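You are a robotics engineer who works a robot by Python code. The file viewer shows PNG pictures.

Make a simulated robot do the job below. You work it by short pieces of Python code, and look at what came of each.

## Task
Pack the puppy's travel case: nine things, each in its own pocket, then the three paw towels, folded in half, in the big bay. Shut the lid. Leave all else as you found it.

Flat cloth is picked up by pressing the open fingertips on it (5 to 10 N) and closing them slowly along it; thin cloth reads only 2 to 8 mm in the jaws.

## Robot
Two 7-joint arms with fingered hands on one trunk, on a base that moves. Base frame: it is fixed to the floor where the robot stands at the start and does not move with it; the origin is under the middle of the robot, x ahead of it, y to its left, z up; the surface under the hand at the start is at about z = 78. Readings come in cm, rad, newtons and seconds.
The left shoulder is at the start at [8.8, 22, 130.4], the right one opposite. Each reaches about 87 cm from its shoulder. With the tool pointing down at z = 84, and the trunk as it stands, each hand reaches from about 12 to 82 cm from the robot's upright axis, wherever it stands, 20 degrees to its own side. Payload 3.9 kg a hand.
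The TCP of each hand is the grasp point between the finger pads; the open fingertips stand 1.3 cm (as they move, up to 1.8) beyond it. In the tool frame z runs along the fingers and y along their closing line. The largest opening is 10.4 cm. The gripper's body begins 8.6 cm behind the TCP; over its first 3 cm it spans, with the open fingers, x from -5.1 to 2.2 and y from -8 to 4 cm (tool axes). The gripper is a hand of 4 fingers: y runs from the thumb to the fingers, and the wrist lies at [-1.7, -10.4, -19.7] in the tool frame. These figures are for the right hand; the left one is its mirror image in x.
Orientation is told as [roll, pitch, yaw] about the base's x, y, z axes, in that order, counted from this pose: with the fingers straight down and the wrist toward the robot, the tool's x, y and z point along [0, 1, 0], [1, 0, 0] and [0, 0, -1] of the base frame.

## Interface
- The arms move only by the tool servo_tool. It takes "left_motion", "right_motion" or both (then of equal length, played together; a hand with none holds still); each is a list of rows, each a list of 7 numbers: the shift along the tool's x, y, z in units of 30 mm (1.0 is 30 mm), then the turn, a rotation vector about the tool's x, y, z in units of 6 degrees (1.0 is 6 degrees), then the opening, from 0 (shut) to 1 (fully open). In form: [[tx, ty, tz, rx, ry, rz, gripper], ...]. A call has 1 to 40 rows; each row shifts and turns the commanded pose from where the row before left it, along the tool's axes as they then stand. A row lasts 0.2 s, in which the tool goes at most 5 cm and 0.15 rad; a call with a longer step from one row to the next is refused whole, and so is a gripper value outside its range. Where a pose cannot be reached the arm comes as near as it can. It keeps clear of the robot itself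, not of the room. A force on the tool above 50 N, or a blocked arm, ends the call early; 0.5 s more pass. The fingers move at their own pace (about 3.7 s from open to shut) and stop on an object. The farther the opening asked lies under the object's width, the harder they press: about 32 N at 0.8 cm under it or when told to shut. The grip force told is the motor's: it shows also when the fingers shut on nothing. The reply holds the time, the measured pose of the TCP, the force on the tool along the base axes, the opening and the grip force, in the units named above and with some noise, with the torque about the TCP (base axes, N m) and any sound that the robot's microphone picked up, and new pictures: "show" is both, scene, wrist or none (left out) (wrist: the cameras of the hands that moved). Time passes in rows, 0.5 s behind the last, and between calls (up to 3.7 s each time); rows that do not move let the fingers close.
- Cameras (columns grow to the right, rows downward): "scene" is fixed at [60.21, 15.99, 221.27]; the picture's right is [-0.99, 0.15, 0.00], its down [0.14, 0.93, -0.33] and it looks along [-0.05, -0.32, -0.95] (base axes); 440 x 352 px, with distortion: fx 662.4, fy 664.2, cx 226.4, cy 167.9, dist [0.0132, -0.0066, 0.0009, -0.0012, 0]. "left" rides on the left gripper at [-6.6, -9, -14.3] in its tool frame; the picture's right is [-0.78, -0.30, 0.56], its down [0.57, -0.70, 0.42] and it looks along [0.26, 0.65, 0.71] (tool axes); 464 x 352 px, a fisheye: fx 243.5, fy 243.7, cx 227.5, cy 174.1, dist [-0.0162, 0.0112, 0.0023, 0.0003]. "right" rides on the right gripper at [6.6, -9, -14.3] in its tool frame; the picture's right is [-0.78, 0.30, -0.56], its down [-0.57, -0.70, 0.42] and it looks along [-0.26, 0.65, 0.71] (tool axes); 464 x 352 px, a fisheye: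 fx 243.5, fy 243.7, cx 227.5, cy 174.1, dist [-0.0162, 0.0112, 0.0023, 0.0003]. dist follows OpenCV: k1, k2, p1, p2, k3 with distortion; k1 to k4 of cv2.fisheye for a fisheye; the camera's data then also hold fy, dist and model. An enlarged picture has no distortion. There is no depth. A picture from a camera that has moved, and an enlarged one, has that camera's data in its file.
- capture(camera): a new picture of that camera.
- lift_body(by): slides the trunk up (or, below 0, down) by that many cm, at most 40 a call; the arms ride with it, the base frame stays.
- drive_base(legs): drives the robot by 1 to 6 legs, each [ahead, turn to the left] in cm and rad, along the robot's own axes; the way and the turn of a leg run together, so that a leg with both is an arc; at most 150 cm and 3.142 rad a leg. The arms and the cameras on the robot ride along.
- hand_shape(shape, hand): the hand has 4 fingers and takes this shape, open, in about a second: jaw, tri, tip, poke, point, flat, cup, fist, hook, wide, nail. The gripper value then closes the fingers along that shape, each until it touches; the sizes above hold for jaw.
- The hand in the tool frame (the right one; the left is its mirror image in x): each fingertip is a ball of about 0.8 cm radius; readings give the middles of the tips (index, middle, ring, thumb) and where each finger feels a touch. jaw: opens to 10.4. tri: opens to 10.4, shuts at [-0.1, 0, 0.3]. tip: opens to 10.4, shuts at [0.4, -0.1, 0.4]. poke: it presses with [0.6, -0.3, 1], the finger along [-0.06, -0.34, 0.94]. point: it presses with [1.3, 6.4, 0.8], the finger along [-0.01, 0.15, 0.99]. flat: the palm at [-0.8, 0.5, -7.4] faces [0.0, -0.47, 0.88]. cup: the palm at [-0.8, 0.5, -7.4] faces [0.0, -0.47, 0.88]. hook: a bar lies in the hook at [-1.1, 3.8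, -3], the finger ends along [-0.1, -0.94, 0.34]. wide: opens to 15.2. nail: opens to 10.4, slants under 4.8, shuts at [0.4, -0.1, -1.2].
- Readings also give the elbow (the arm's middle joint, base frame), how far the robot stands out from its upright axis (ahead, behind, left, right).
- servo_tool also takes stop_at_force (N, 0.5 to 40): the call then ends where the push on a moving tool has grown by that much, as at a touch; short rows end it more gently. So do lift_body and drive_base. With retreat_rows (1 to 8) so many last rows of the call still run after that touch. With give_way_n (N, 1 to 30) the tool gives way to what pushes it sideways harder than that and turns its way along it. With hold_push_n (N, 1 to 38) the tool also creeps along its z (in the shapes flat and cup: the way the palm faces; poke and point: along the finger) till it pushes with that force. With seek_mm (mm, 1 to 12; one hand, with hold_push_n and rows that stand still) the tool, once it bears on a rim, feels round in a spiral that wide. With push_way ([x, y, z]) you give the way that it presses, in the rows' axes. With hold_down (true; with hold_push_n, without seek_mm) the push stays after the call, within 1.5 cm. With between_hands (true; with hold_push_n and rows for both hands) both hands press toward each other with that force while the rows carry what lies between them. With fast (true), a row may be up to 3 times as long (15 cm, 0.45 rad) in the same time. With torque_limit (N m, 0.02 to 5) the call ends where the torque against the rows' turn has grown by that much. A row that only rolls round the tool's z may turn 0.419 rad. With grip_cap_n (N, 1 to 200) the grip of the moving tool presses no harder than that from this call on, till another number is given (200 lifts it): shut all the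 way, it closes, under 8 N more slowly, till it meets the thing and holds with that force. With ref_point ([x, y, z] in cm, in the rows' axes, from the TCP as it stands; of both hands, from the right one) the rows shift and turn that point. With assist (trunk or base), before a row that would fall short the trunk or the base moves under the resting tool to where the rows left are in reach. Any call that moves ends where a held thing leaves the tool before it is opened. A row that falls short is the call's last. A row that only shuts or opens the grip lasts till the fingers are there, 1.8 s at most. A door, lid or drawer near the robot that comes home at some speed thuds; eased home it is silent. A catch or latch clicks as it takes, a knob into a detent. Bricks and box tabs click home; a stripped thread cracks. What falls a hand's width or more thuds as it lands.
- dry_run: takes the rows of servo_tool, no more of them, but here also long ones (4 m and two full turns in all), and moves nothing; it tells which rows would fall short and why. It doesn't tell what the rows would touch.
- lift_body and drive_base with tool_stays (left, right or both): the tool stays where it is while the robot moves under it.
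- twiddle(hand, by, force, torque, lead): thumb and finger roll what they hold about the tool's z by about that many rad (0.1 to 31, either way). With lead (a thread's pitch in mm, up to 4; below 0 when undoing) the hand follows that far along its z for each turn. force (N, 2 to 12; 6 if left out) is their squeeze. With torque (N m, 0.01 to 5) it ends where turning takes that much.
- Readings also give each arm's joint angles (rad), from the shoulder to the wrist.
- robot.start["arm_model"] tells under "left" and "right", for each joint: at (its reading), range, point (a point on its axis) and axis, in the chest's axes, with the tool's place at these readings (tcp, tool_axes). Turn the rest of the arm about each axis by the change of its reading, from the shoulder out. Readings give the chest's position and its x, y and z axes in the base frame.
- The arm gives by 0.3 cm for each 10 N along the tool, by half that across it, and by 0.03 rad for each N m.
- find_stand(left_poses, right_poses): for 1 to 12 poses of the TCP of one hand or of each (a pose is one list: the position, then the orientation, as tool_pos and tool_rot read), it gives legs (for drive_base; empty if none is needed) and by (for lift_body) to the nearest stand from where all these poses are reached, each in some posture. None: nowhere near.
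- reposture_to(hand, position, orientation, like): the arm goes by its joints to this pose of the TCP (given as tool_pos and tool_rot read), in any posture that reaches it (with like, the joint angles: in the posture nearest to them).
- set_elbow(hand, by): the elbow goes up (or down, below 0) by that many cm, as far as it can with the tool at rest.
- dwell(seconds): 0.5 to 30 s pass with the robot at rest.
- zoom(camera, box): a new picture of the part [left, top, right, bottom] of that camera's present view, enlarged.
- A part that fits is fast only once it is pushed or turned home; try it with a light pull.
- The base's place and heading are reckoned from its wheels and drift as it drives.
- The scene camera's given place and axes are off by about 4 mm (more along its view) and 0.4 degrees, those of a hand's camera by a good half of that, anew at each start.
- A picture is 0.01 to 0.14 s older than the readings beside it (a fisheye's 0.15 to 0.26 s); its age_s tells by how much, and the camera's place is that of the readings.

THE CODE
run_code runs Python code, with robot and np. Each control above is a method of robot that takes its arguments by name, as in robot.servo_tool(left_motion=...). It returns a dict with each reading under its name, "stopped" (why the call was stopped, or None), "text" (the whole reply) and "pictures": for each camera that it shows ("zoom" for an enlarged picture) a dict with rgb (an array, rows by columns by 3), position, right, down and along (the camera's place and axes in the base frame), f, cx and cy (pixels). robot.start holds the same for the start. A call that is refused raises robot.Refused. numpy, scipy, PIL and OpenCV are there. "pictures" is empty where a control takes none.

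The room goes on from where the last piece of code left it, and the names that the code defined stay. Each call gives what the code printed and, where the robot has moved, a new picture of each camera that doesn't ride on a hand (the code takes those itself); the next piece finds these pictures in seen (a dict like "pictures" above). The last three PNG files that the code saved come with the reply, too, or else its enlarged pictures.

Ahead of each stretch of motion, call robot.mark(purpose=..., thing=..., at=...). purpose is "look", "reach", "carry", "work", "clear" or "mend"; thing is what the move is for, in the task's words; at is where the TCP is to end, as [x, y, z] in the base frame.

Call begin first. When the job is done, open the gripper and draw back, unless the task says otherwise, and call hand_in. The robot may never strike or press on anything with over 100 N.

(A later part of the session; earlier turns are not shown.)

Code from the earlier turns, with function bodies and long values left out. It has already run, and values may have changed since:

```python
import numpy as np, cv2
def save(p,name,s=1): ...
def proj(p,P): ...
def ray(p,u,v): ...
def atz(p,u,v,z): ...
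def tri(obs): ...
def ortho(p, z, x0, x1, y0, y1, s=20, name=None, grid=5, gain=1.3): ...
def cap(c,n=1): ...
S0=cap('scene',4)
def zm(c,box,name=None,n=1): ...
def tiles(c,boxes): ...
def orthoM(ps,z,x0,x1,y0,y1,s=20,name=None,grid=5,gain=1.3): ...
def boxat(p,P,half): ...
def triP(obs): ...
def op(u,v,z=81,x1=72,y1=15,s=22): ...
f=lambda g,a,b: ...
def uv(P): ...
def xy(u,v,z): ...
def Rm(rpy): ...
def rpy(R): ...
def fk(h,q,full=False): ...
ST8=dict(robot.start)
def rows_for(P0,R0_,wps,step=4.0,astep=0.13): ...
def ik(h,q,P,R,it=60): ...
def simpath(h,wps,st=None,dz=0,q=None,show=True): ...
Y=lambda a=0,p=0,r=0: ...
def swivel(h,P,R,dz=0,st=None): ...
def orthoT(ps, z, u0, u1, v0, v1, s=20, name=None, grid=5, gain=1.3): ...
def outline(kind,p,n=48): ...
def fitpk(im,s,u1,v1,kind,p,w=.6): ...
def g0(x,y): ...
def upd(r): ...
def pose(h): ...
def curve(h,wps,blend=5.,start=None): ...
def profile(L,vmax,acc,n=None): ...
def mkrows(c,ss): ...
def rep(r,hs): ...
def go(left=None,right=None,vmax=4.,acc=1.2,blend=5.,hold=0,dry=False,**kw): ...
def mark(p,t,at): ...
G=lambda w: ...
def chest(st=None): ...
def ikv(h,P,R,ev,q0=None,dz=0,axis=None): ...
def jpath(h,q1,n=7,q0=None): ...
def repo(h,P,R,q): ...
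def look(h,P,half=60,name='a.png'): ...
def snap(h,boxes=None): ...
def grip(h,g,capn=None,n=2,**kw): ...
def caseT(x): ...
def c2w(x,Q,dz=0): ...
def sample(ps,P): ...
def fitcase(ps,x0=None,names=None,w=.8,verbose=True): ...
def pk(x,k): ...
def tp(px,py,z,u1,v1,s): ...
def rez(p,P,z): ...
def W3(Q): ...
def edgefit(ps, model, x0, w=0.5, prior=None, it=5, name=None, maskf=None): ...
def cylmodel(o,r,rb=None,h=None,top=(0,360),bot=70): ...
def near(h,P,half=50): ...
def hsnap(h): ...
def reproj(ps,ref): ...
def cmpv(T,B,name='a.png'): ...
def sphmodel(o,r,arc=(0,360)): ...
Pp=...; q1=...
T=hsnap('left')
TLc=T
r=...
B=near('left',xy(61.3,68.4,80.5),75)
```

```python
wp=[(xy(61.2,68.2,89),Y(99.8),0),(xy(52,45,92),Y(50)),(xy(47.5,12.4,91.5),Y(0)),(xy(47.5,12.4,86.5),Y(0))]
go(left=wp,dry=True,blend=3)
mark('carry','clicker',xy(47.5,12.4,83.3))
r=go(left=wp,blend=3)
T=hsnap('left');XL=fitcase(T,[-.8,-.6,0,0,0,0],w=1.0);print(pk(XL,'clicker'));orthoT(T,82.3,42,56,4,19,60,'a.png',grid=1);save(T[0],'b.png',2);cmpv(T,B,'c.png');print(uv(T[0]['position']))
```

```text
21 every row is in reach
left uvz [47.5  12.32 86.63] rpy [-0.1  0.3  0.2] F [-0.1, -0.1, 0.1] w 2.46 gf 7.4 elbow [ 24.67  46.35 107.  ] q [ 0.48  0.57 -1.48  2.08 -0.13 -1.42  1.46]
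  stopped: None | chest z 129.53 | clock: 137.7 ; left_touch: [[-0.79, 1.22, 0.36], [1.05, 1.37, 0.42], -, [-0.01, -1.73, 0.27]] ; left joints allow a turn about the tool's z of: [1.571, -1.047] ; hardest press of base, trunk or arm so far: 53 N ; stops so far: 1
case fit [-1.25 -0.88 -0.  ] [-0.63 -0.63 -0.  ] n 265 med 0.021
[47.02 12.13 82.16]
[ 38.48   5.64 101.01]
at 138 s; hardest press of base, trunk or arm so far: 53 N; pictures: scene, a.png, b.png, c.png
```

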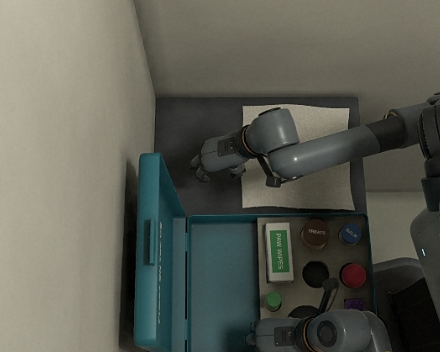

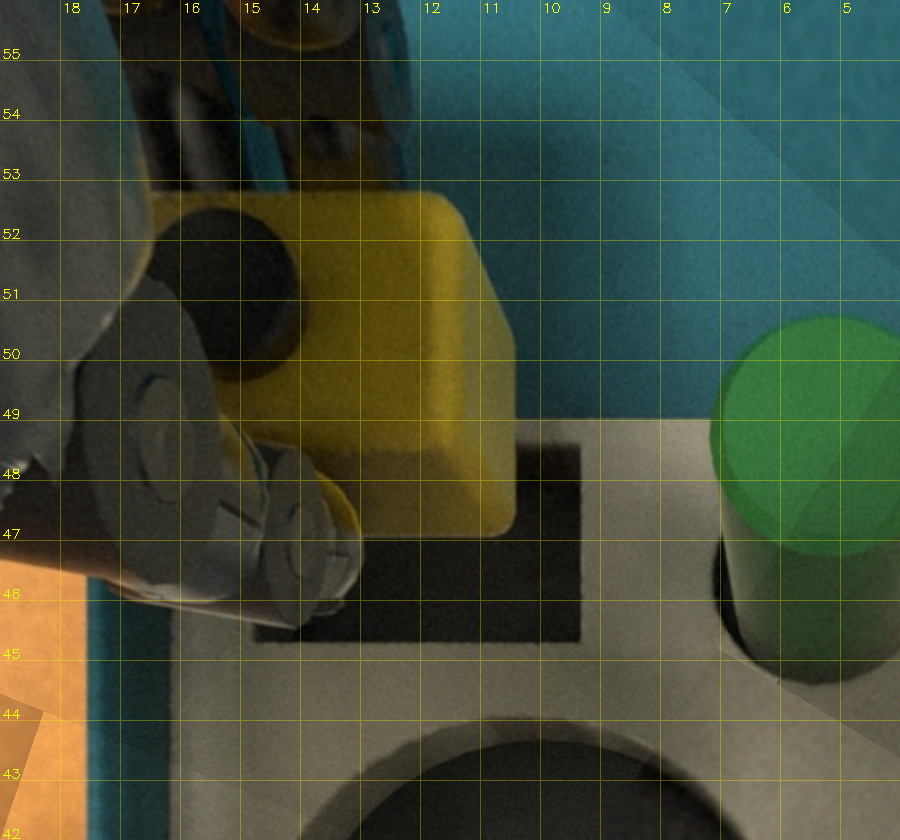

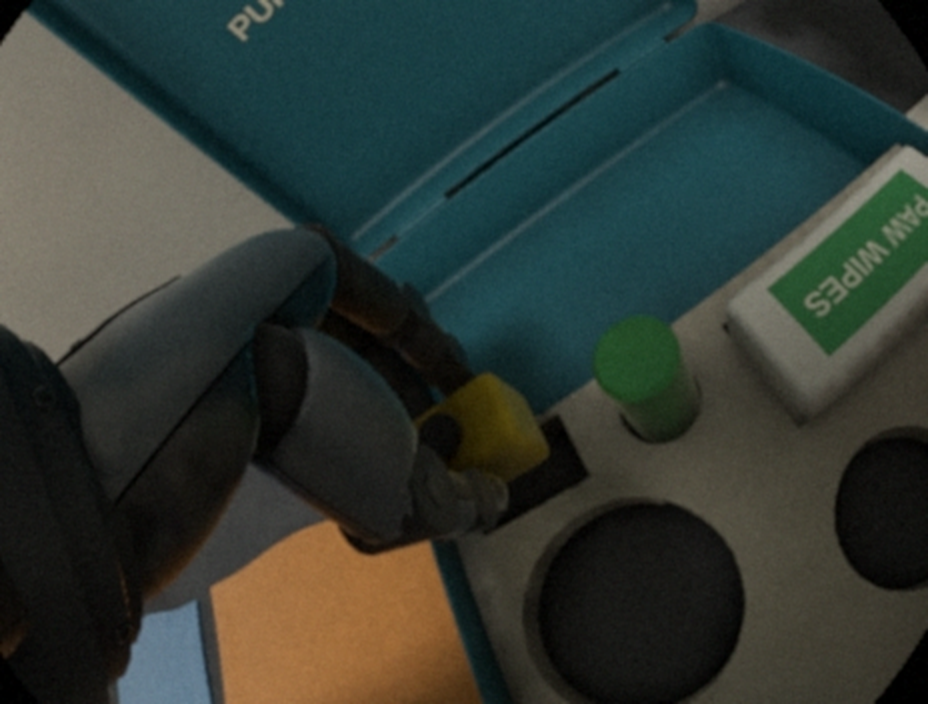

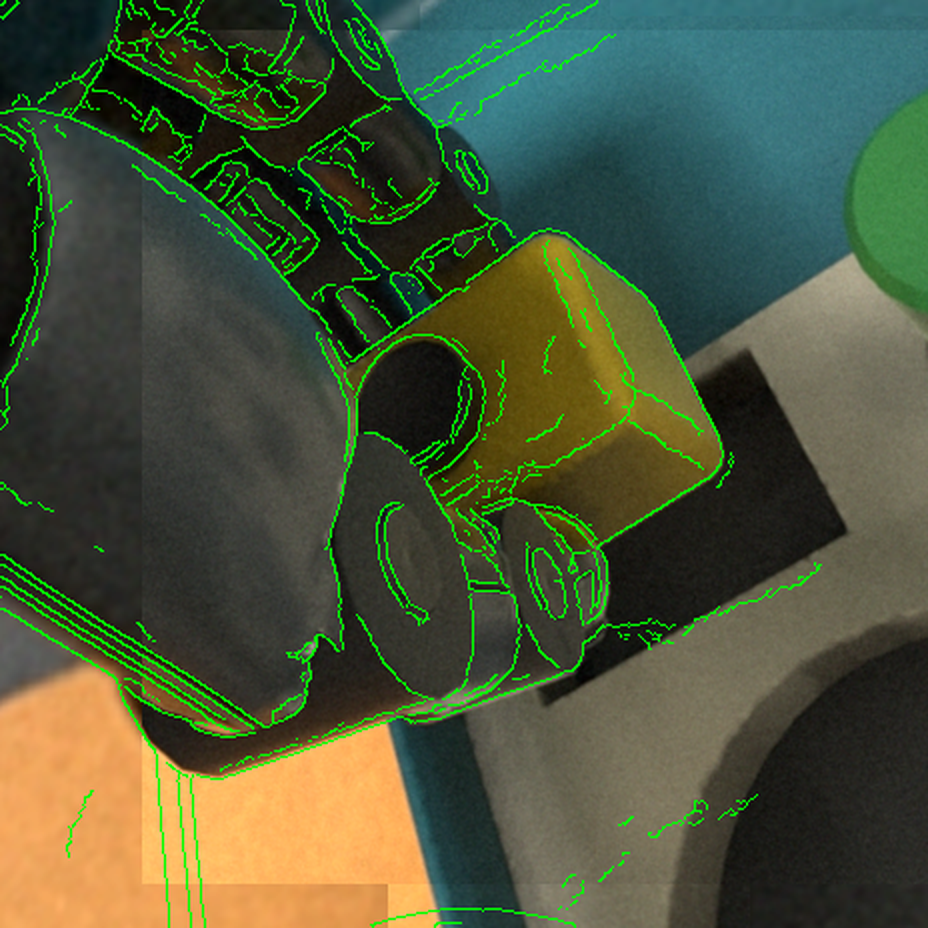

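```python
r=go(left=[(xy(47.11,12.01,85.4),Y(0.1)),(xy(47.11,12.01,82.4),Y(0.1))],vmax=.5,acc=.4,blend=.3,stop_at_force=3)
z=uv(pose('left')[0])[2]
if z<83.6:
    mark('clear','clicker',xy(47.1,12,90));r=go(left=[(pose('left')[0]+[0,0,.1],Y(.1),G(4.0))],hold=3)
T=near('left',xy(47,12,83),75);save(T[1],'a.png',2)
```

```text
left uvz [47.27 12.03 83.41] rpy [-0.2 -0.2 -0.3] F [-0.1, -0.4, 0.6] w 2.46 gf 7.8 elbow [ 24.23  45.98 106.48] q [ 0.46  0.56 -1.52  1.99 -0.18 -1.34  1.5 ]
  stopped: stopped in row 10 (left hand): the force on the tool changed by as much as was asked; the commanded pose now lies on the row's line, as far along as the tool got | chest z 129.54 | clock: 140.1 ; left_touch: [[-0.83, 1.35, 0.4], [1.07, 1.31, 0.39], -, [0.02, -1.72, 0.29]] ; left joints allow a turn about the tool's z of: [3.491, -1.222] ; hardest press of base, trunk or arm so far: 53 N ; stops so far: 1 ; stopped in row 10 (left hand): the force on the tool changed by as much as was asked; the commanded pose now lies on the row's line, as far along as the tool got
left uvz [47.16 12.01 83.5 ] rpy [ 0.3 -0.2  0.2] F [-0.4, -0.2, 0.1] w 3.89 gf 0.0 elbow [ 24.23  45.8  106.4 ] q [ 0.46  0.55 -1.52  1.99 -0.19 -1.36  1.5 ]
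  stopped: None | chest z 129.54 | clock: 141.4 ; left_mean force: [-0.05, -0.1, -0.06] ; right_mean force: [-0.07, 0.06, 0.16] ; left joints allow a turn about the tool's z of: [3.491, -1.222] ; hardest press of base, trunk or arm so far: 53 N ; stops so far: 1
at 141 s; hardest press of base, trunk or arm so far: 53 N; pictures: scene, a.png
```

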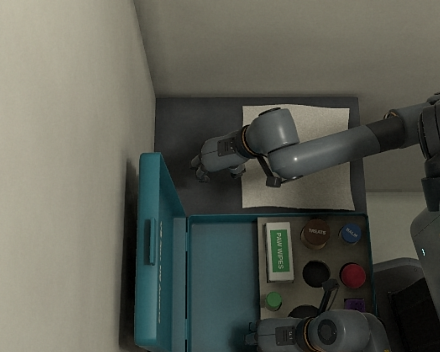

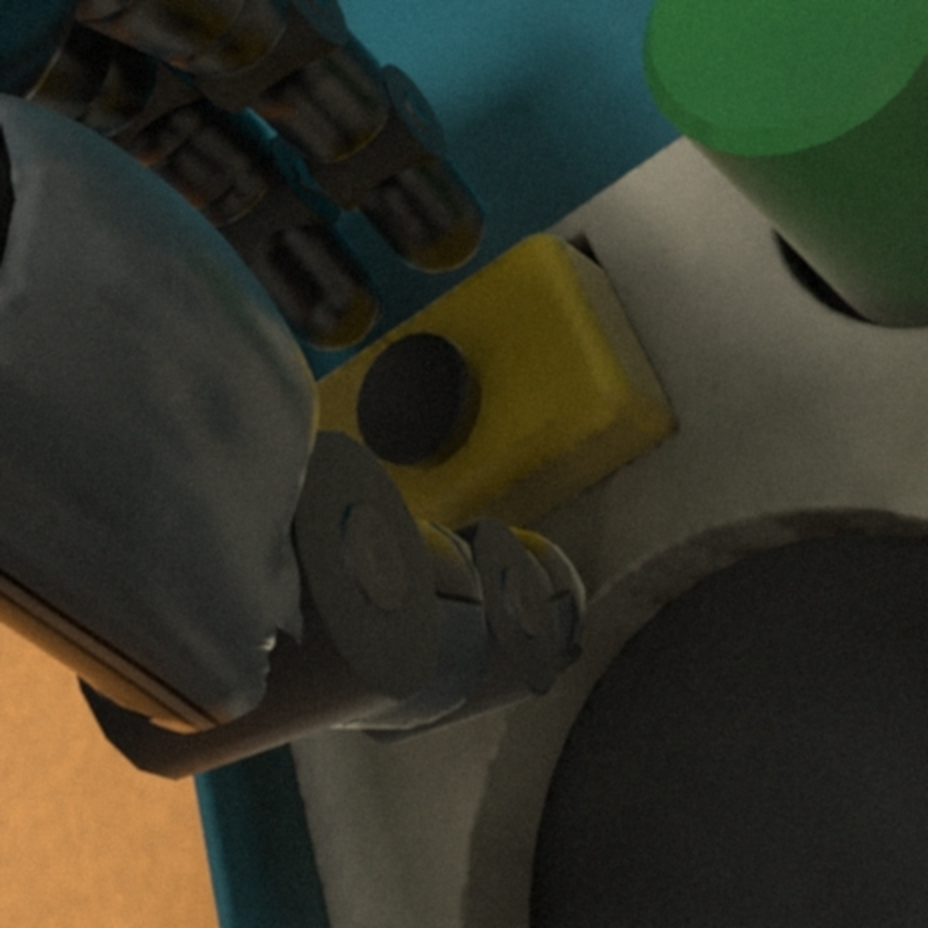

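```python
cmpv(T,B,'a.png');orthoT(T,82.16,42,56,4,19,60,'b.png',grid=1);print(uv(T[0]['position']))
```

```text
[38.02  5.26 97.78]
at 141 s; hardest press of base, trunk or arm so far: 53 N; pictures: a.png, b.png
```

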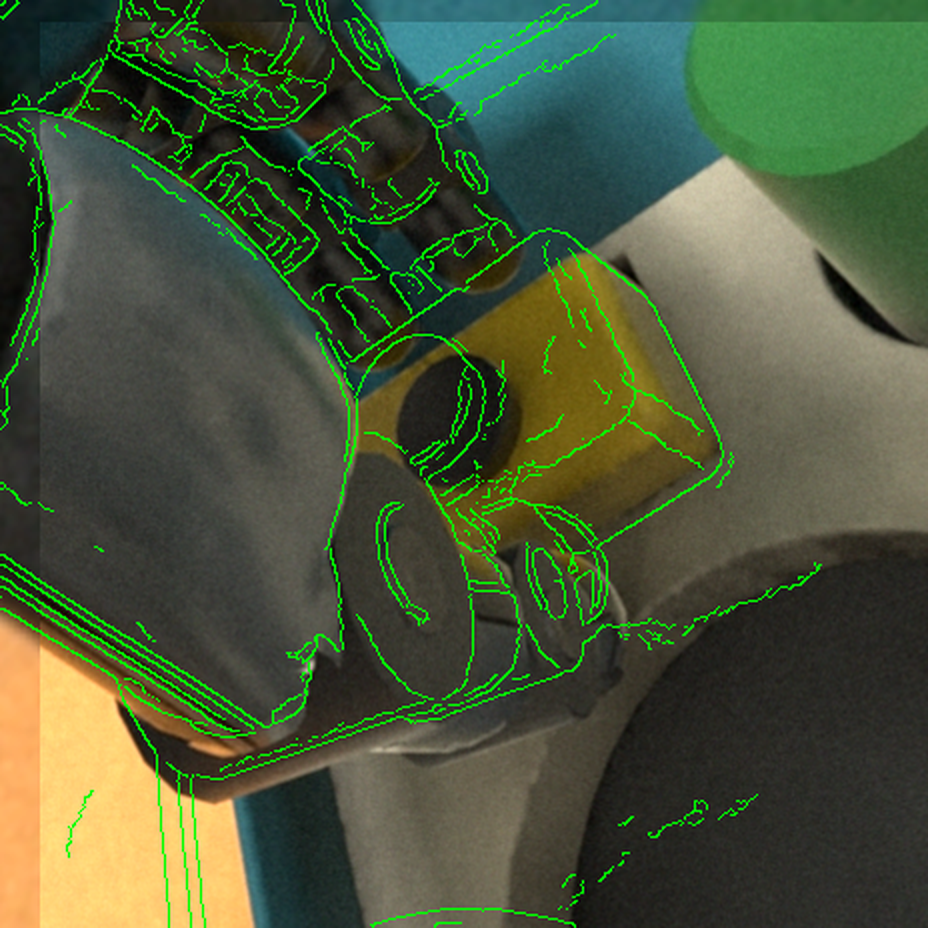

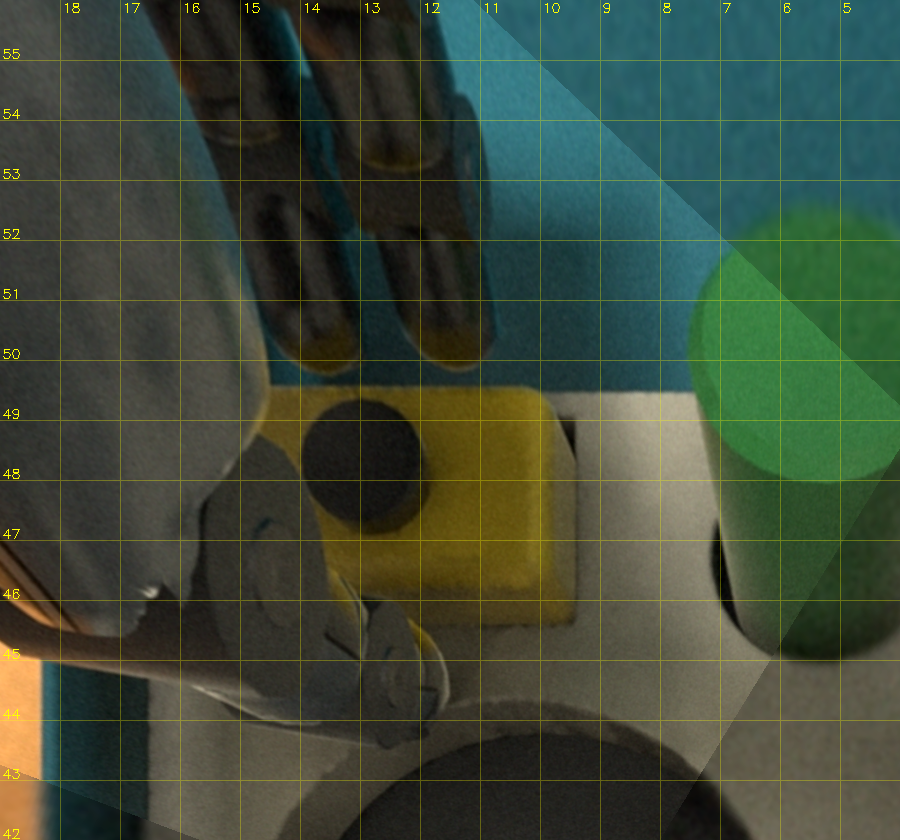

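```python
mark('reach','bowl',xy(60.3,57.6,82.2))
r=go(left=[(xy(47.2,12,91),Y(0),G(4)),(xy(58,50,92),Y(3),1.),(xy(60.2,57.5,90.5),Y(3)),(xy(60.2,57.5,87),Y(3))],blend=3);print(ST8['left_fingertips'])
B=near('left',xy(60.3,57.6,81.5),85)
def conemodel(o,r,rb,h): return cylmodel(o,r,rb,h,top=(70,290))
for r_ in(4.5,4.57,4.65):print(edgefit(B,cylmodel(B[0]['position'],r_,rb=4.1,top=(70,290)),[60.2,57.5,82.8,78.5],name='a.png',w=.7))
```

```text
left uvz [60.19 57.58 86.84] rpy [0.2 0.4 2.8] F [-0.4, 0.2, 0.2] w 9.48 gf 0.1 elbow [ 19.01  59.58 123.5 ] q [ 0.59  1.32 -1.18  1.66  0.79 -0.43  0.76]
  stopped: None | chest z 129.5 | clock: 145.5 ; left joints allow a turn about the tool's z of: [0.175, -2.793] ; hardest press of base, trunk or arm so far: 53 N ; stops so far: 1
[[-1.21, 5.91, 0.31], [1.12, 6.08, 0.43], [3.04, -0.72, -5.43], [0.06, -6.08, 0.1]]
(array([59.57732424, 57.4112422 , 83.29422465, 79.56972439]), np.float64(0.008189178359136129), 65)
(array([59.61541686, 57.46568507, 83.13393739, 79.31743995]), np.float64(0.012182514539697653), 64)
(array([59.85647715, 57.63984689, 82.67722462, 78.30811499]), np.float64(0.015187679116638542), 60)
at 146 s; hardest press of base, trunk or arm so far: 53 N; pictures: scene, a.png
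```

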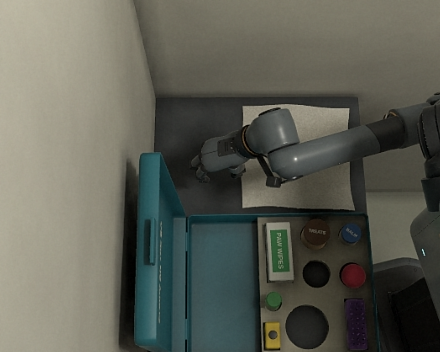

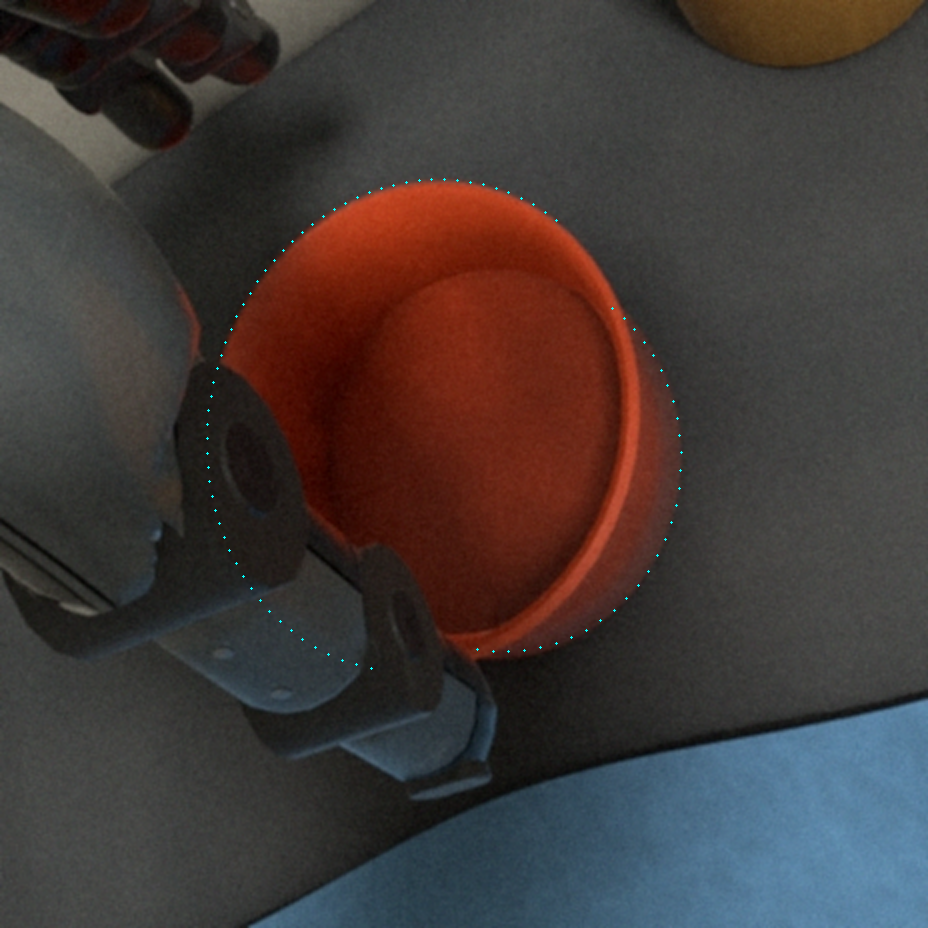

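```python
orthoT(B,82.8,53,67,51,65,60,'a.png',grid=1);print(uv(B[0]['position']))
for r_ in(4.5,4.57,4.65):print(edgefit(B,cylmodel(B[0]['position'],r_,h=4.4,top=(-10,300),bot=0),[59.9,57.6,82.8],name='b.png',w=.25),edgefit(TLc,cylmodel(TLc[0]['position'],r_,h=4.4,top=(0,360),bot=0),[61.07,58.17,82.8],w=.25))
```

```text
[ 51.51  50.38 101.26]
(array([60.06087738, 57.60300713, 82.62773101]), np.float64(0.02328978374533186), 38) (array([61.14056406, 58.16419962, 83.29012674]), np.float64(0.014275052806185719), 59)
(array([59.76881855, 57.5383012 , 82.93265157]), np.float64(0.0076395767898049805), 42) (array([61.06228703, 58.17127322, 82.99330866]), np.float64(0.013660208867868), 59)
(array([59.91309747, 57.66318837, 82.61224137]), np.float64(0.007123595910534242), 42) (array([60.96972172, 58.17776592, 82.63931109]), np.float64(0.013951900500916152), 59)
at 146 s; hardest press of base, trunk or arm so far: 53 N; pictures: a.png, b.png
```

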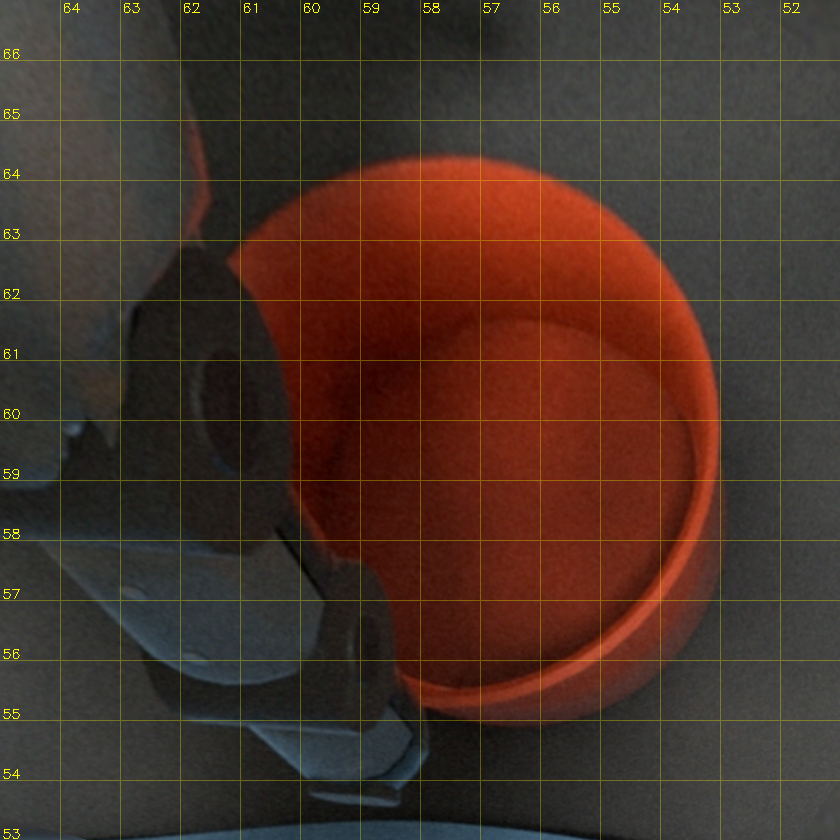

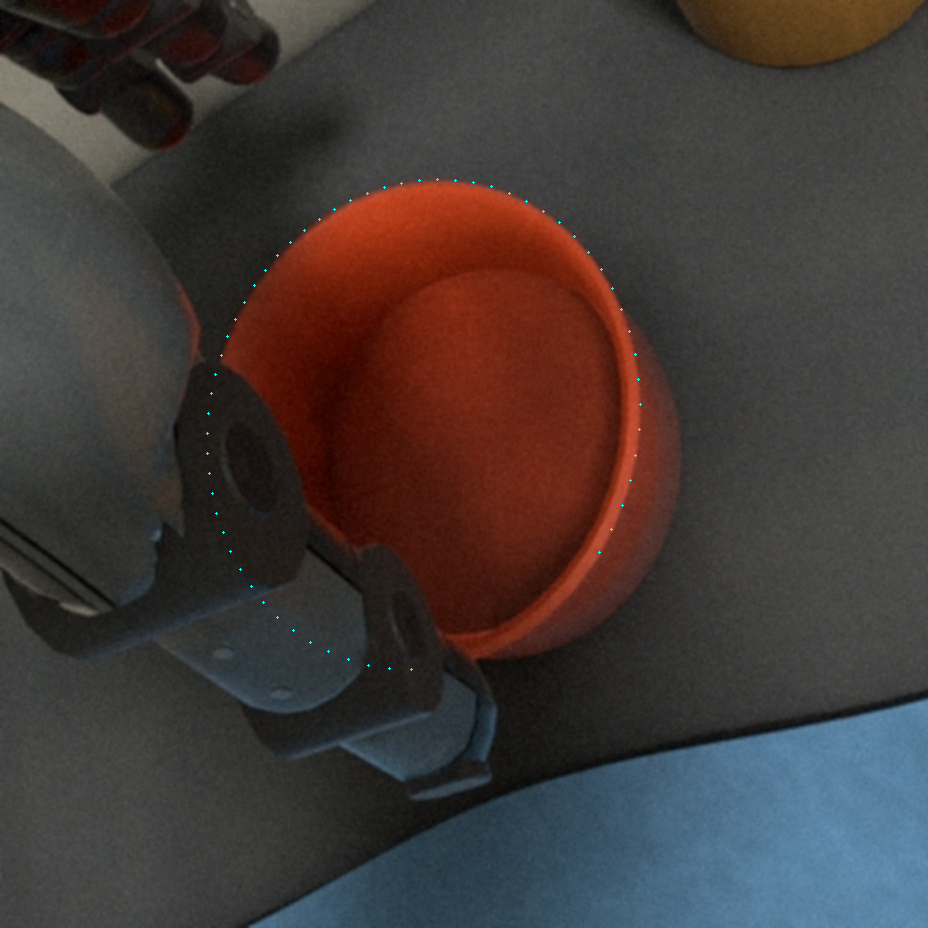

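```python
r=go(left=[(xy(59.85,57.6,84.6),Y(3),1.)],vmax=1.2,acc=.6)
r=go(left=[(xy(59.85,57.6,81.8),Y(3),1.)],vmax=.5,acc=.4,stop_at_force=2.5)
if not r['stopped']:
    r=grip('left',0.,8)
    B=near('left',xy(59.8,57.6,81.5),100);print(edgefit(B,cylmodel(B[0]['position'],4.6,h=4.4,top=(-10,200),bot=0),[59.8,57.6,82.8],name='a.png',w=.3))
```

```text
left uvz [59.9  57.56 84.61] rpy [-0.4 -0.1  3.3] F [-0.5, -0.1, 0.0] w 9.48 gf 0.0 elbow [ 18.95  59.17 121.9 ] q [ 0.54  1.28 -1.17  1.61  0.74 -0.39  0.79]
  stopped: None | chest z 129.5 | clock: 148.9 ; left joints allow a turn about the tool's z of: [0.175, -2.793] ; hardest press of base, trunk or arm so far: 53 N ; stops so far: 1
left uvz [59.86 57.57 81.83] rpy [ 0.1 -0.1  2.7] F [-0.3, -0.1, -0.1] w 9.48 gf 0.1 elbow [ 19.47  58.43 119.99] q [ 0.52  1.21 -1.17  1.53  0.69 -0.36  0.78]
  stopped: None | chest z 129.5 | clock: 150.7 ; left joints allow a turn about the tool's z of: [0.175, -2.618] ; hardest press of base, trunk or arm so far: 53 N ; stops so far: 1
left uvz [59.83 57.62 81.79] rpy [0.1 0.  2.8] F [-0.3, -0.1, -0.1] w 8.64 gf 8.1 elbow [ 19.47  58.43 119.99] q [ 0.52  1.21 -1.17  1.53  0.69 -0.36  0.78]
  stopped: None | chest z 129.49 | clock: 152.5 ; left_mean force: [-0.43, -0.19, 0.1] ; left_touch: [[-1.14, 4.67, -0.28], [0.99, 4.64, 0.29], -, [0.18, -4.38, -0.18]] ; right_mean force: [-0.17, -0.14, -0.05] ; left joints allow a turn about the tool's z of: [0.175, -2.618] ; hardest press of base, trunk or arm so far: 53 N ; stops so far: 1
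[[-1.17, 5.08, 0.3], [1.07, 5.29, 0.41], [2.96, -0.66, -6.1], [-0.03, -5.11, 0.3]]
(array([59.70503952, 57.66594178, 82.76512066]), np.float64(0.009206691445685422), 48)
at 153 s; hardest press of base, trunk or arm so far: 53 N; pictures: scene, a.png
```

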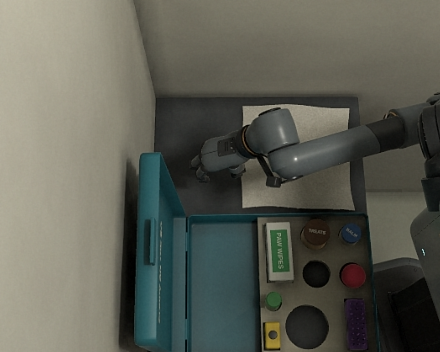

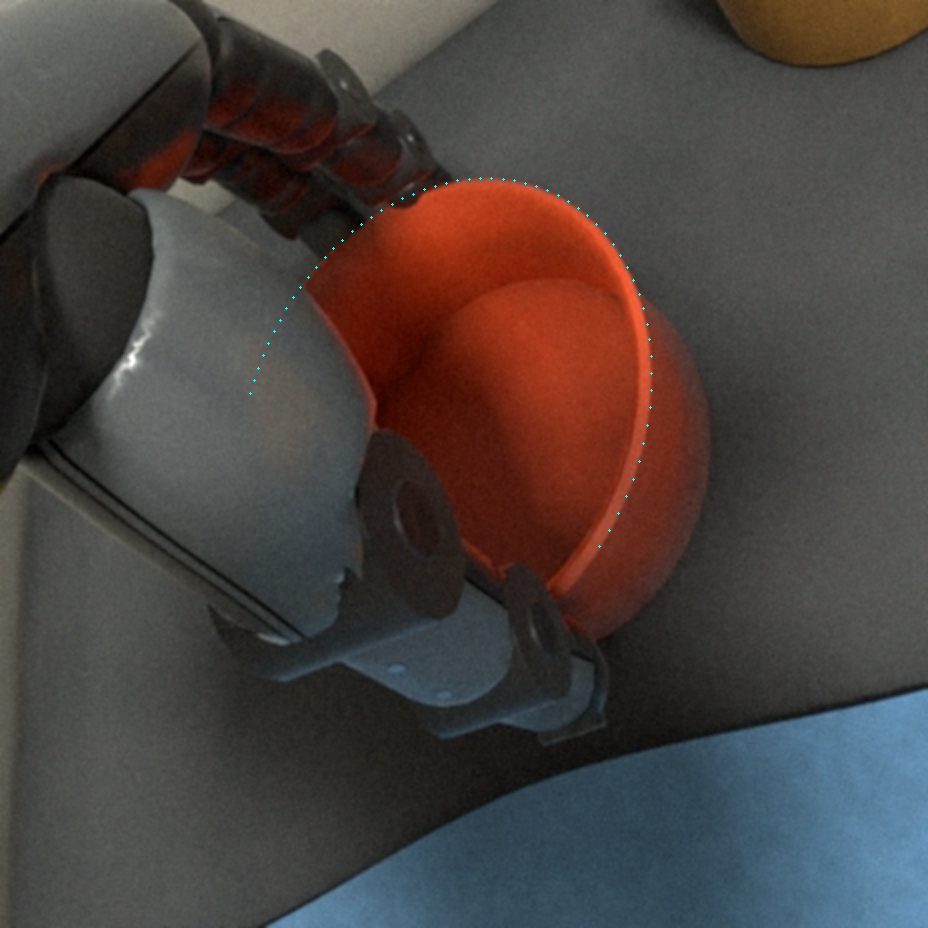

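```python
mark('carry','bowl',xy(39.8,10.4,84.2))
r=go(left=[(xy(59.8,57.6,85),Y(3),0)],vmax=1.2,acc=.5)
T=near('left',xy(59.8,57.6,84.7),100);P=uv(pose('left')[0]);b=edgefit(T,cylmodel(T[0]['position'],4.6,h=4.4,top=(-10,200),bot=0),[P[0]-.1,P[1],P[2]+.95],w=.3);print(b[0]-P);cmpv(T,B,'c.png')
if not r['stopped'] and ST8['left_gripper_width']>8.3 and abs(b[0][2]-P[2]-.97)<.35:
    print(pk(XL,'bowl'))
    r=go(left=[(xy(58,56,92),Y(3),0),(xy(39.8,10.4,92.5),Y(-8)),(xy(39.8,10.4,87.3),Y(-8))],vmax=3.2,acc=.7,blend=3)
    T=hsnap('left');XL=fitcase(T,XL);print(pk(XL,'bowl'));P=uv(pose('left')[0])
    print(edgefit(T,cylmodel(T[0]['position'],4.6,h=4.4,top=(-10,200),bot=0),[P[0]-.1,P[1],P[2]+.95],w=.3));orthoT(T,82.2,32,50,1,19,50,'a.png',grid=1);cmpv(T,B,'b.png');print(uv(T[0]['position']))
```

```text
left uvz [59.78 57.6  85.02] rpy [ 0.1 -0.1  2.8] F [-0.6, -0.2, -0.4] w 8.55 gf 8.3 elbow [ 18.74  59.23 122.11] q [ 0.54  1.29 -1.16  1.63  0.74 -0.4   0.78]
  stopped: None | chest z 129.5 | clock: 153.9 ; left_touch: [[-1.1, 4.62, -0.2], [0.98, 4.65, 0.27], -, [0.2, -4.48, -0.2]] ; left joints allow a turn about the tool's z of: [0.175, -2.793] ; hardest press of base, trunk or arm so far: 53 N ; stops so far: 1
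[0.25679287 0.11179906 0.60057695]
at 154 s; hardest press of base, trunk or arm so far: 53 N; pictures: scene, c.png
```

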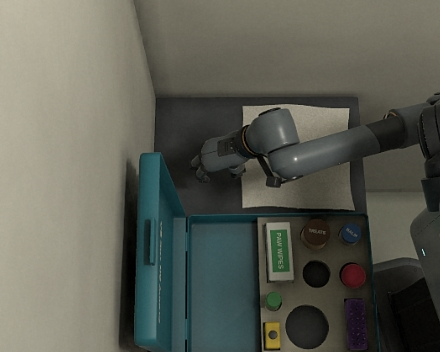

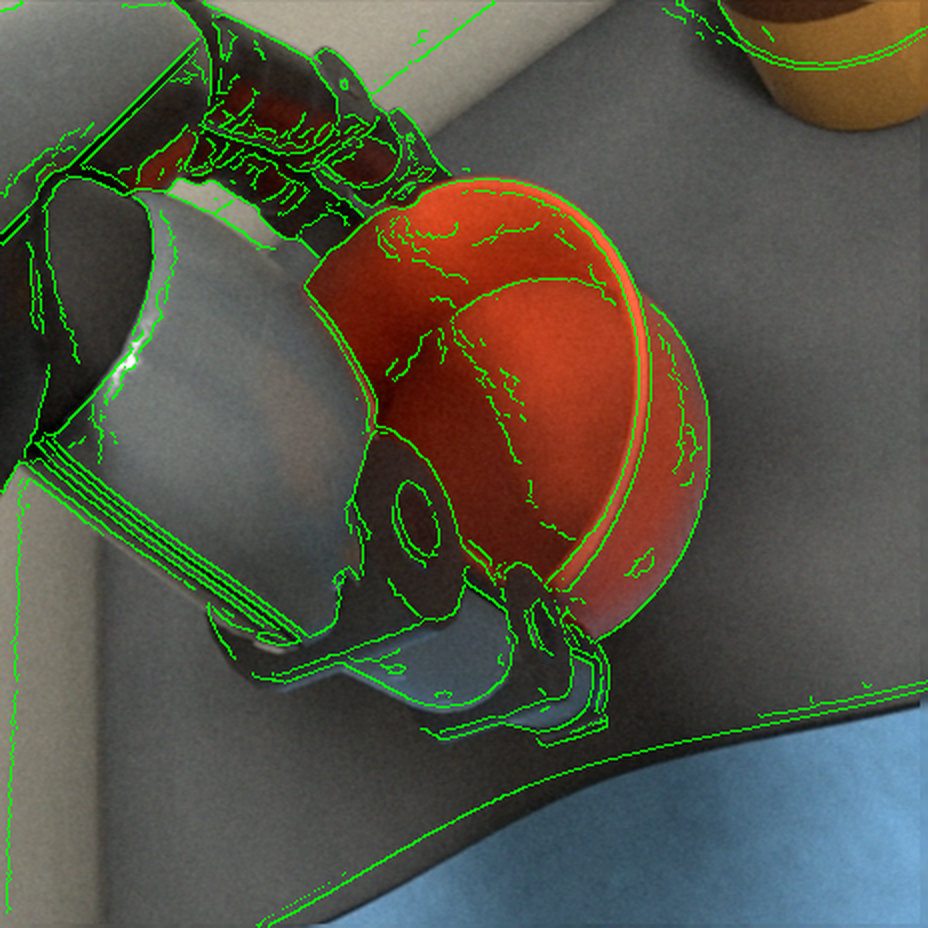

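```python
print(pk(XL,'bowl'))
r=go(left=[(xy(58,56,91.5),Y(3),0),(xy(39.9,10.4,92),Y(-8)),(xy(39.9,10.4,87.3),Y(-8))],vmax=3.2,acc=.7,blend=3)
T=hsnap('left');XL=fitcase(T,XL);print(pk(XL,'bowl'));P=uv(pose('left')[0])
orthoT(T,82.2,32,50,1,19,50,'a.png',grid=1);cmpv(T,B,'b.png');print(uv(T[0]['position']));zm('scene',boxat(S0,xy(41,8,84),45),'c.png')
```

```text
[39.65 10.34 82.1 ]
left uvz [40.13 10.27 87.32] rpy [ 0.1  0.1 -7.9] F [-0.3, 0.1, -0.3] w 8.58 gf 8.1 elbow [ 20.31  46.51 105.5 ] q [ 0.34  0.59 -1.57  2.2  -0.3  -1.44  1.35]
  stopped: None | chest z 129.49 | clock: 158.7 ; left_touch: [[-1.02, 4.59, -0.18], [1.02, 4.7, 0.28], -, [0.07, -4.54, -0.2]] ; left joints allow a turn about the tool's z of: [1.745, -1.222] ; hardest press of base, trunk or arm so far: 53 N ; stops so far: 1
case fit [-1.25 -0.96 -0.04] [-0.52 -0.11 -0.16] n 160 med 0.012
[39.69 10.26 82.08]
[ 30.21   4.89 101.67]
at 159 s; hardest press of base, trunk or arm so far: 53 N; pictures: scene, a.png, b.png, c.png
```

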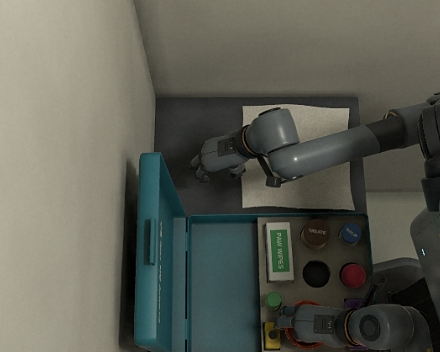

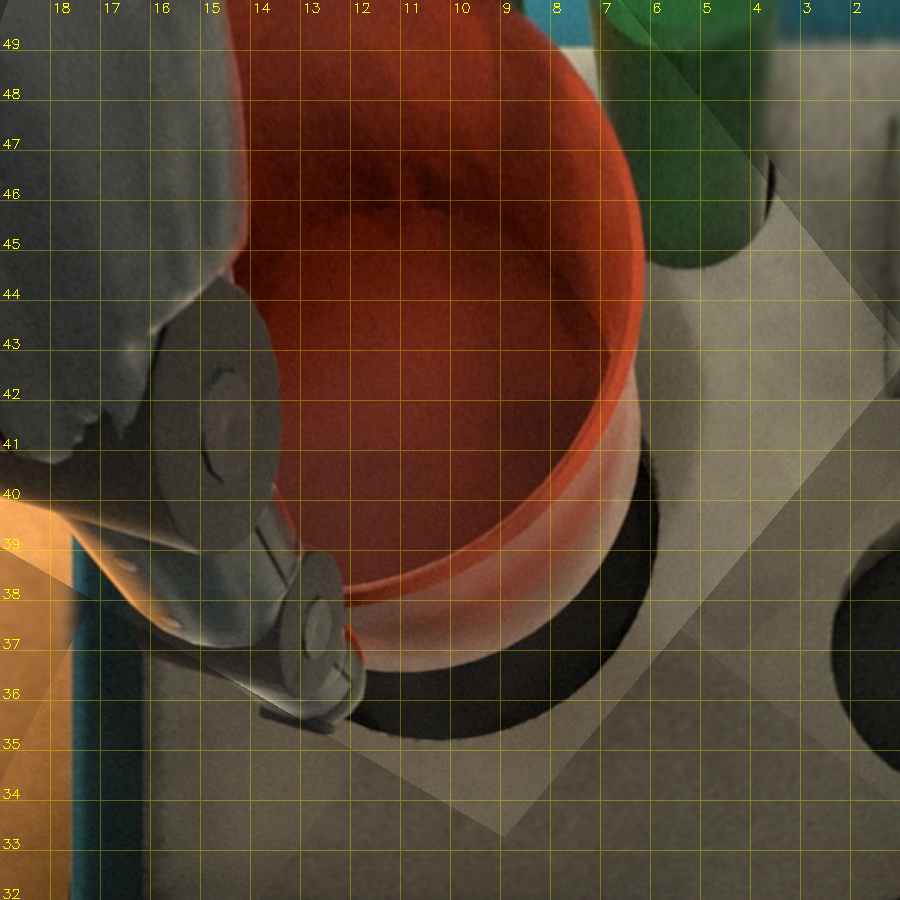

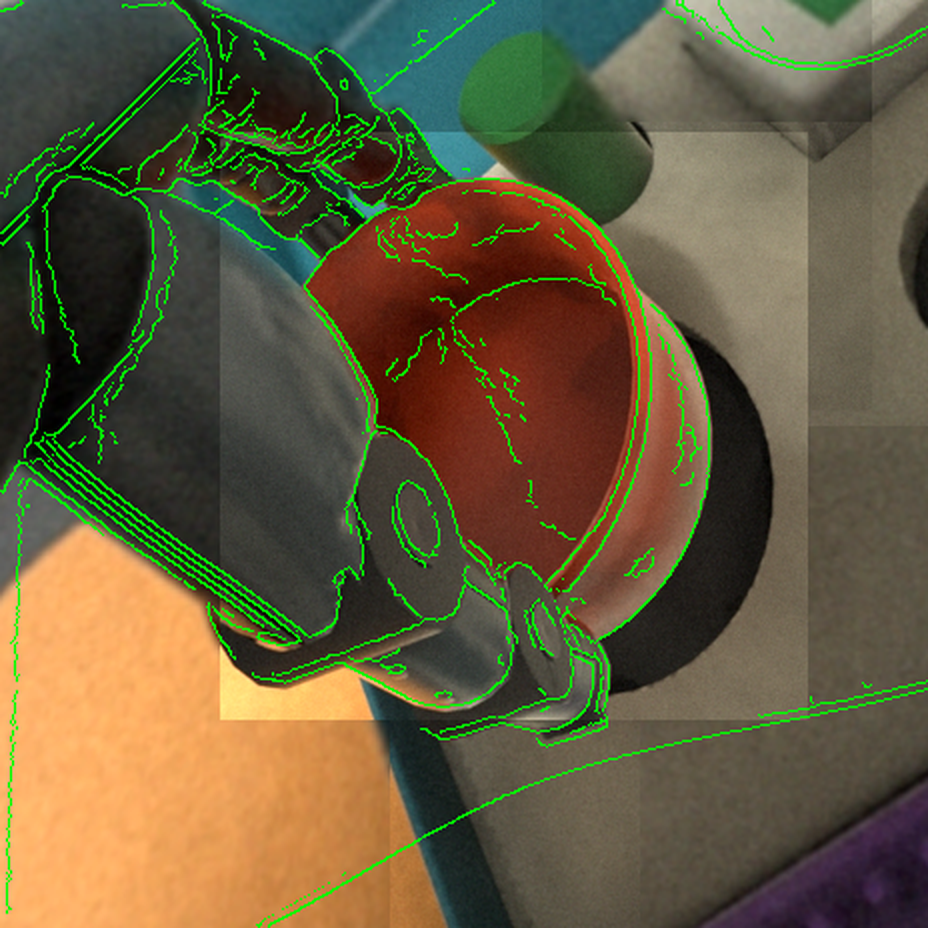

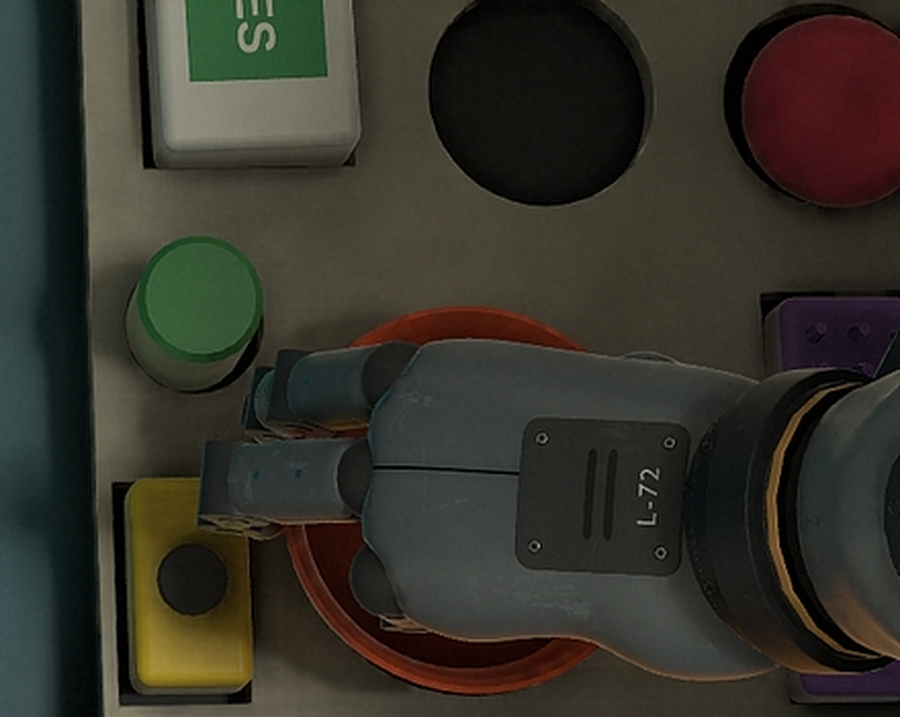

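```python
r=go(left=[(xy(39.75,10.27,86.2),Y(-7)),(xy(39.75,10.27,83.4),Y(-7))],vmax=.5,acc=.4,blend=.3,stop_at_force=3)
z=uv(pose('left')[0])[2]
if z<84.7:
    mark('clear','bowl',xy(39.7,10.3,91));r=go(left=[(pose('left')[0]+[0,0,.1],Y(-7),G(10.0))],hold=3);print(ST8['left_fingertips'])
T=near('left',xy(39.7,10.3,83.5),100);save(T[1],'a.png',2);zm('scene',boxat(S0,xy(41,8,84),45),'c.png')
```

```text
left uvz [39.73 10.23 84.62] rpy [-0.   0.1 -6.9] F [-1.0, -0.9, 0.0] w 8.82 gf 7.9 elbow [ 19.32  46.16 105.08] q [ 0.3   0.59 -1.58  2.13 -0.35 -1.38  1.4 ]
  stopped: stopped in row 8 (left hand): the force on the tool changed by as much as was asked; the commanded pose now lies on the row's line, as far along as the tool got | chest z 129.49 | clock: 160.9 ; left_touch: [[-1.04, 4.51, -0.12], [0.94, 4.56, 0.43], -, [0.1, -4.49, -0.2]] ; left joints allow a turn about the tool's z of: [2.793, -1.396] ; hardest press of base, trunk or arm so far: 53 N ; stops so far: 1 ; stopped in row 8 (left hand): the force on the tool changed by as much as was asked; the commanded pose now lies on the row's line, as far along as the tool got
left uvz [39.76 10.28 84.73] rpy [-0.   0.1 -6.9] F [-0.3, -0.3, 0.0] w 9.48 gf 0.1 elbow [ 19.32  46.16 105.08] q [ 0.3   0.59 -1.58  2.13 -0.35 -1.38  1.4 ]
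  stopped: None | chest z 129.49 | clock: 162.1 ; left_mean force: [-0.52, -0.38, -0.01] ; right_mean force: [-0.08, 0.03, 0.16] ; left joints allow a turn about the tool's z of: [2.793, -1.396] ; hardest press of base, trunk or arm so far: 53 N ; stops so far: 1
[[-1.16, 5.61, 0.44], [1.04, 5.74, 0.47], [2.99, -0.64, -6.16], [-0.09, -5.77, 0.24]]
at 162 s; hardest press of base, trunk or arm so far: 53 N; pictures: scene, a.png, c.png
```

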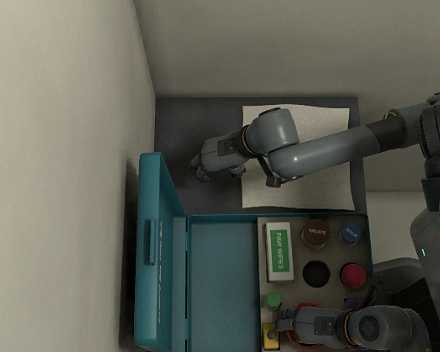

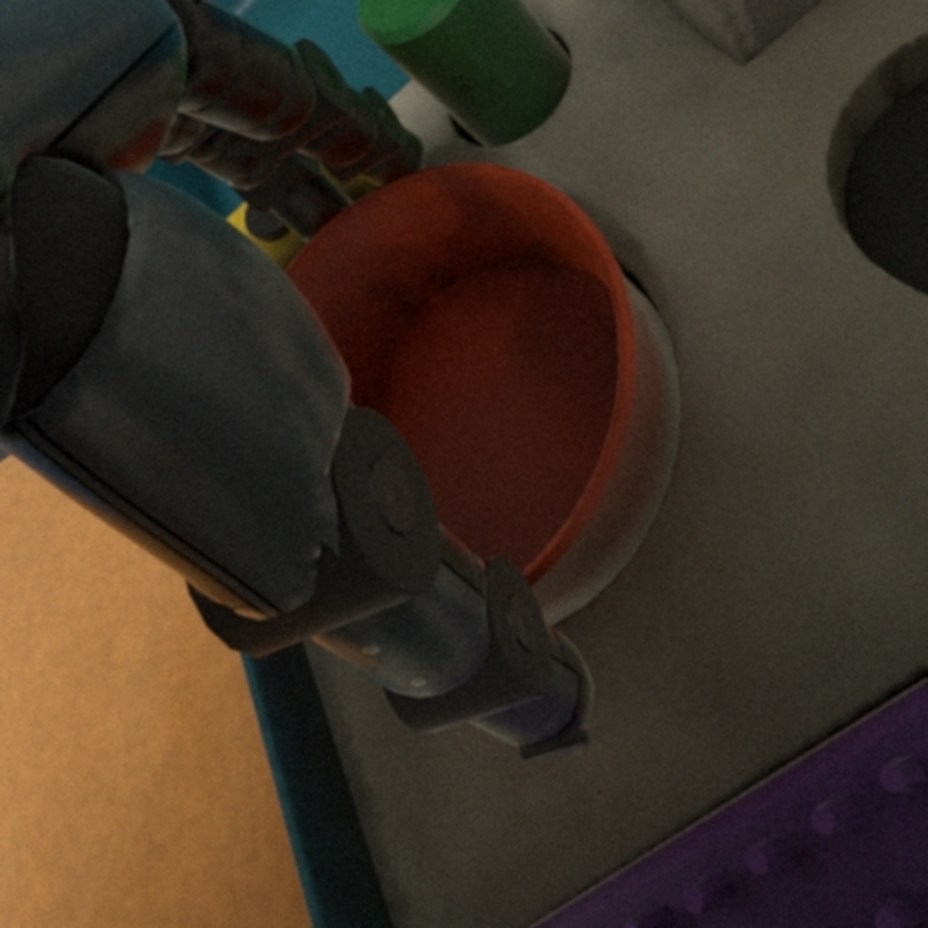

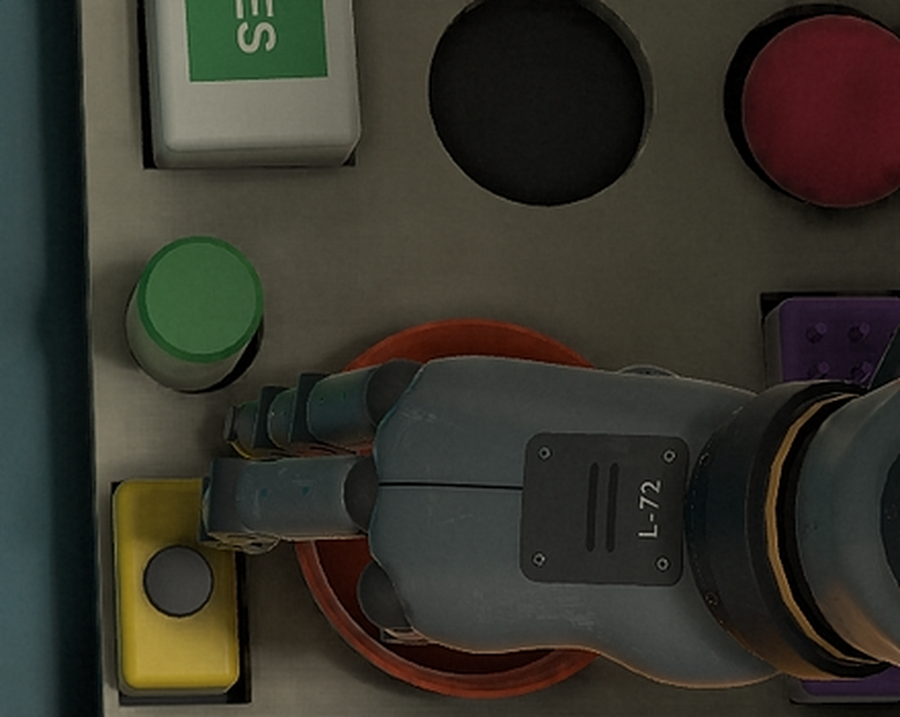

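```python
mark('reach','treats jar (left)',xy(66,46.4,83))
r=go(left=[(xy(39.8,10.3,91),Y(-7),G(10)),(xy(56,36,93),Y(25),G(7.3)),(xy(65.6,46.2,92),Y(45)),(xy(65.8,46.3,87.8),Y(45))],blend=3)
B=near('left',xy(66,46.4,82),65);b=edgefit(B,cylmodel(B[0]['position'],2.77,top=(70,290)),[66,46.4,84.2,78.6],name='a.png',w=.8);print(b);save(B[0],'b.png',2)
for yw in(-20,-35):go(left=[(xy(60,42,93),Y(45)),(xy(37.1,-.5,92.5),Y(yw)),(xy(37.1,-.5,85.3),Y(yw))],dry=True)
```

```text
left uvz [65.83 46.25 87.78] rpy [-0.4  0.  44.6] F [-0.2, 0.0, 0.5] w 7.28 gf 0.0 elbow [ 24.64  52.1  111.88] q [ 0.51  0.8  -0.9   1.63  0.25 -1.28  1.5 ]
  stopped: None | chest z 129.5 | clock: 165.9 ; left joints allow a turn about the tool's z of: [1.222, -1.745] ; hardest press of base, trunk or arm so far: 53 N ; stops so far: 1
(array([65.63774698, 43.32672071, 87.74672036, 86.13869353]), np.float64(0.04668911160685374), 38)
19 left hand would fall short: row 16 (row 16: the arm would meet the robot's body; short by 2.0 cm and 0.052 rad; another posture of the arm reaches the last pose; with assist the robot looks for a place from which the rows are in reach)
19 every row is in reach
at 166 s; hardest press of base, trunk or arm so far: 53 N; pictures: scene, a.png, b.png
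```

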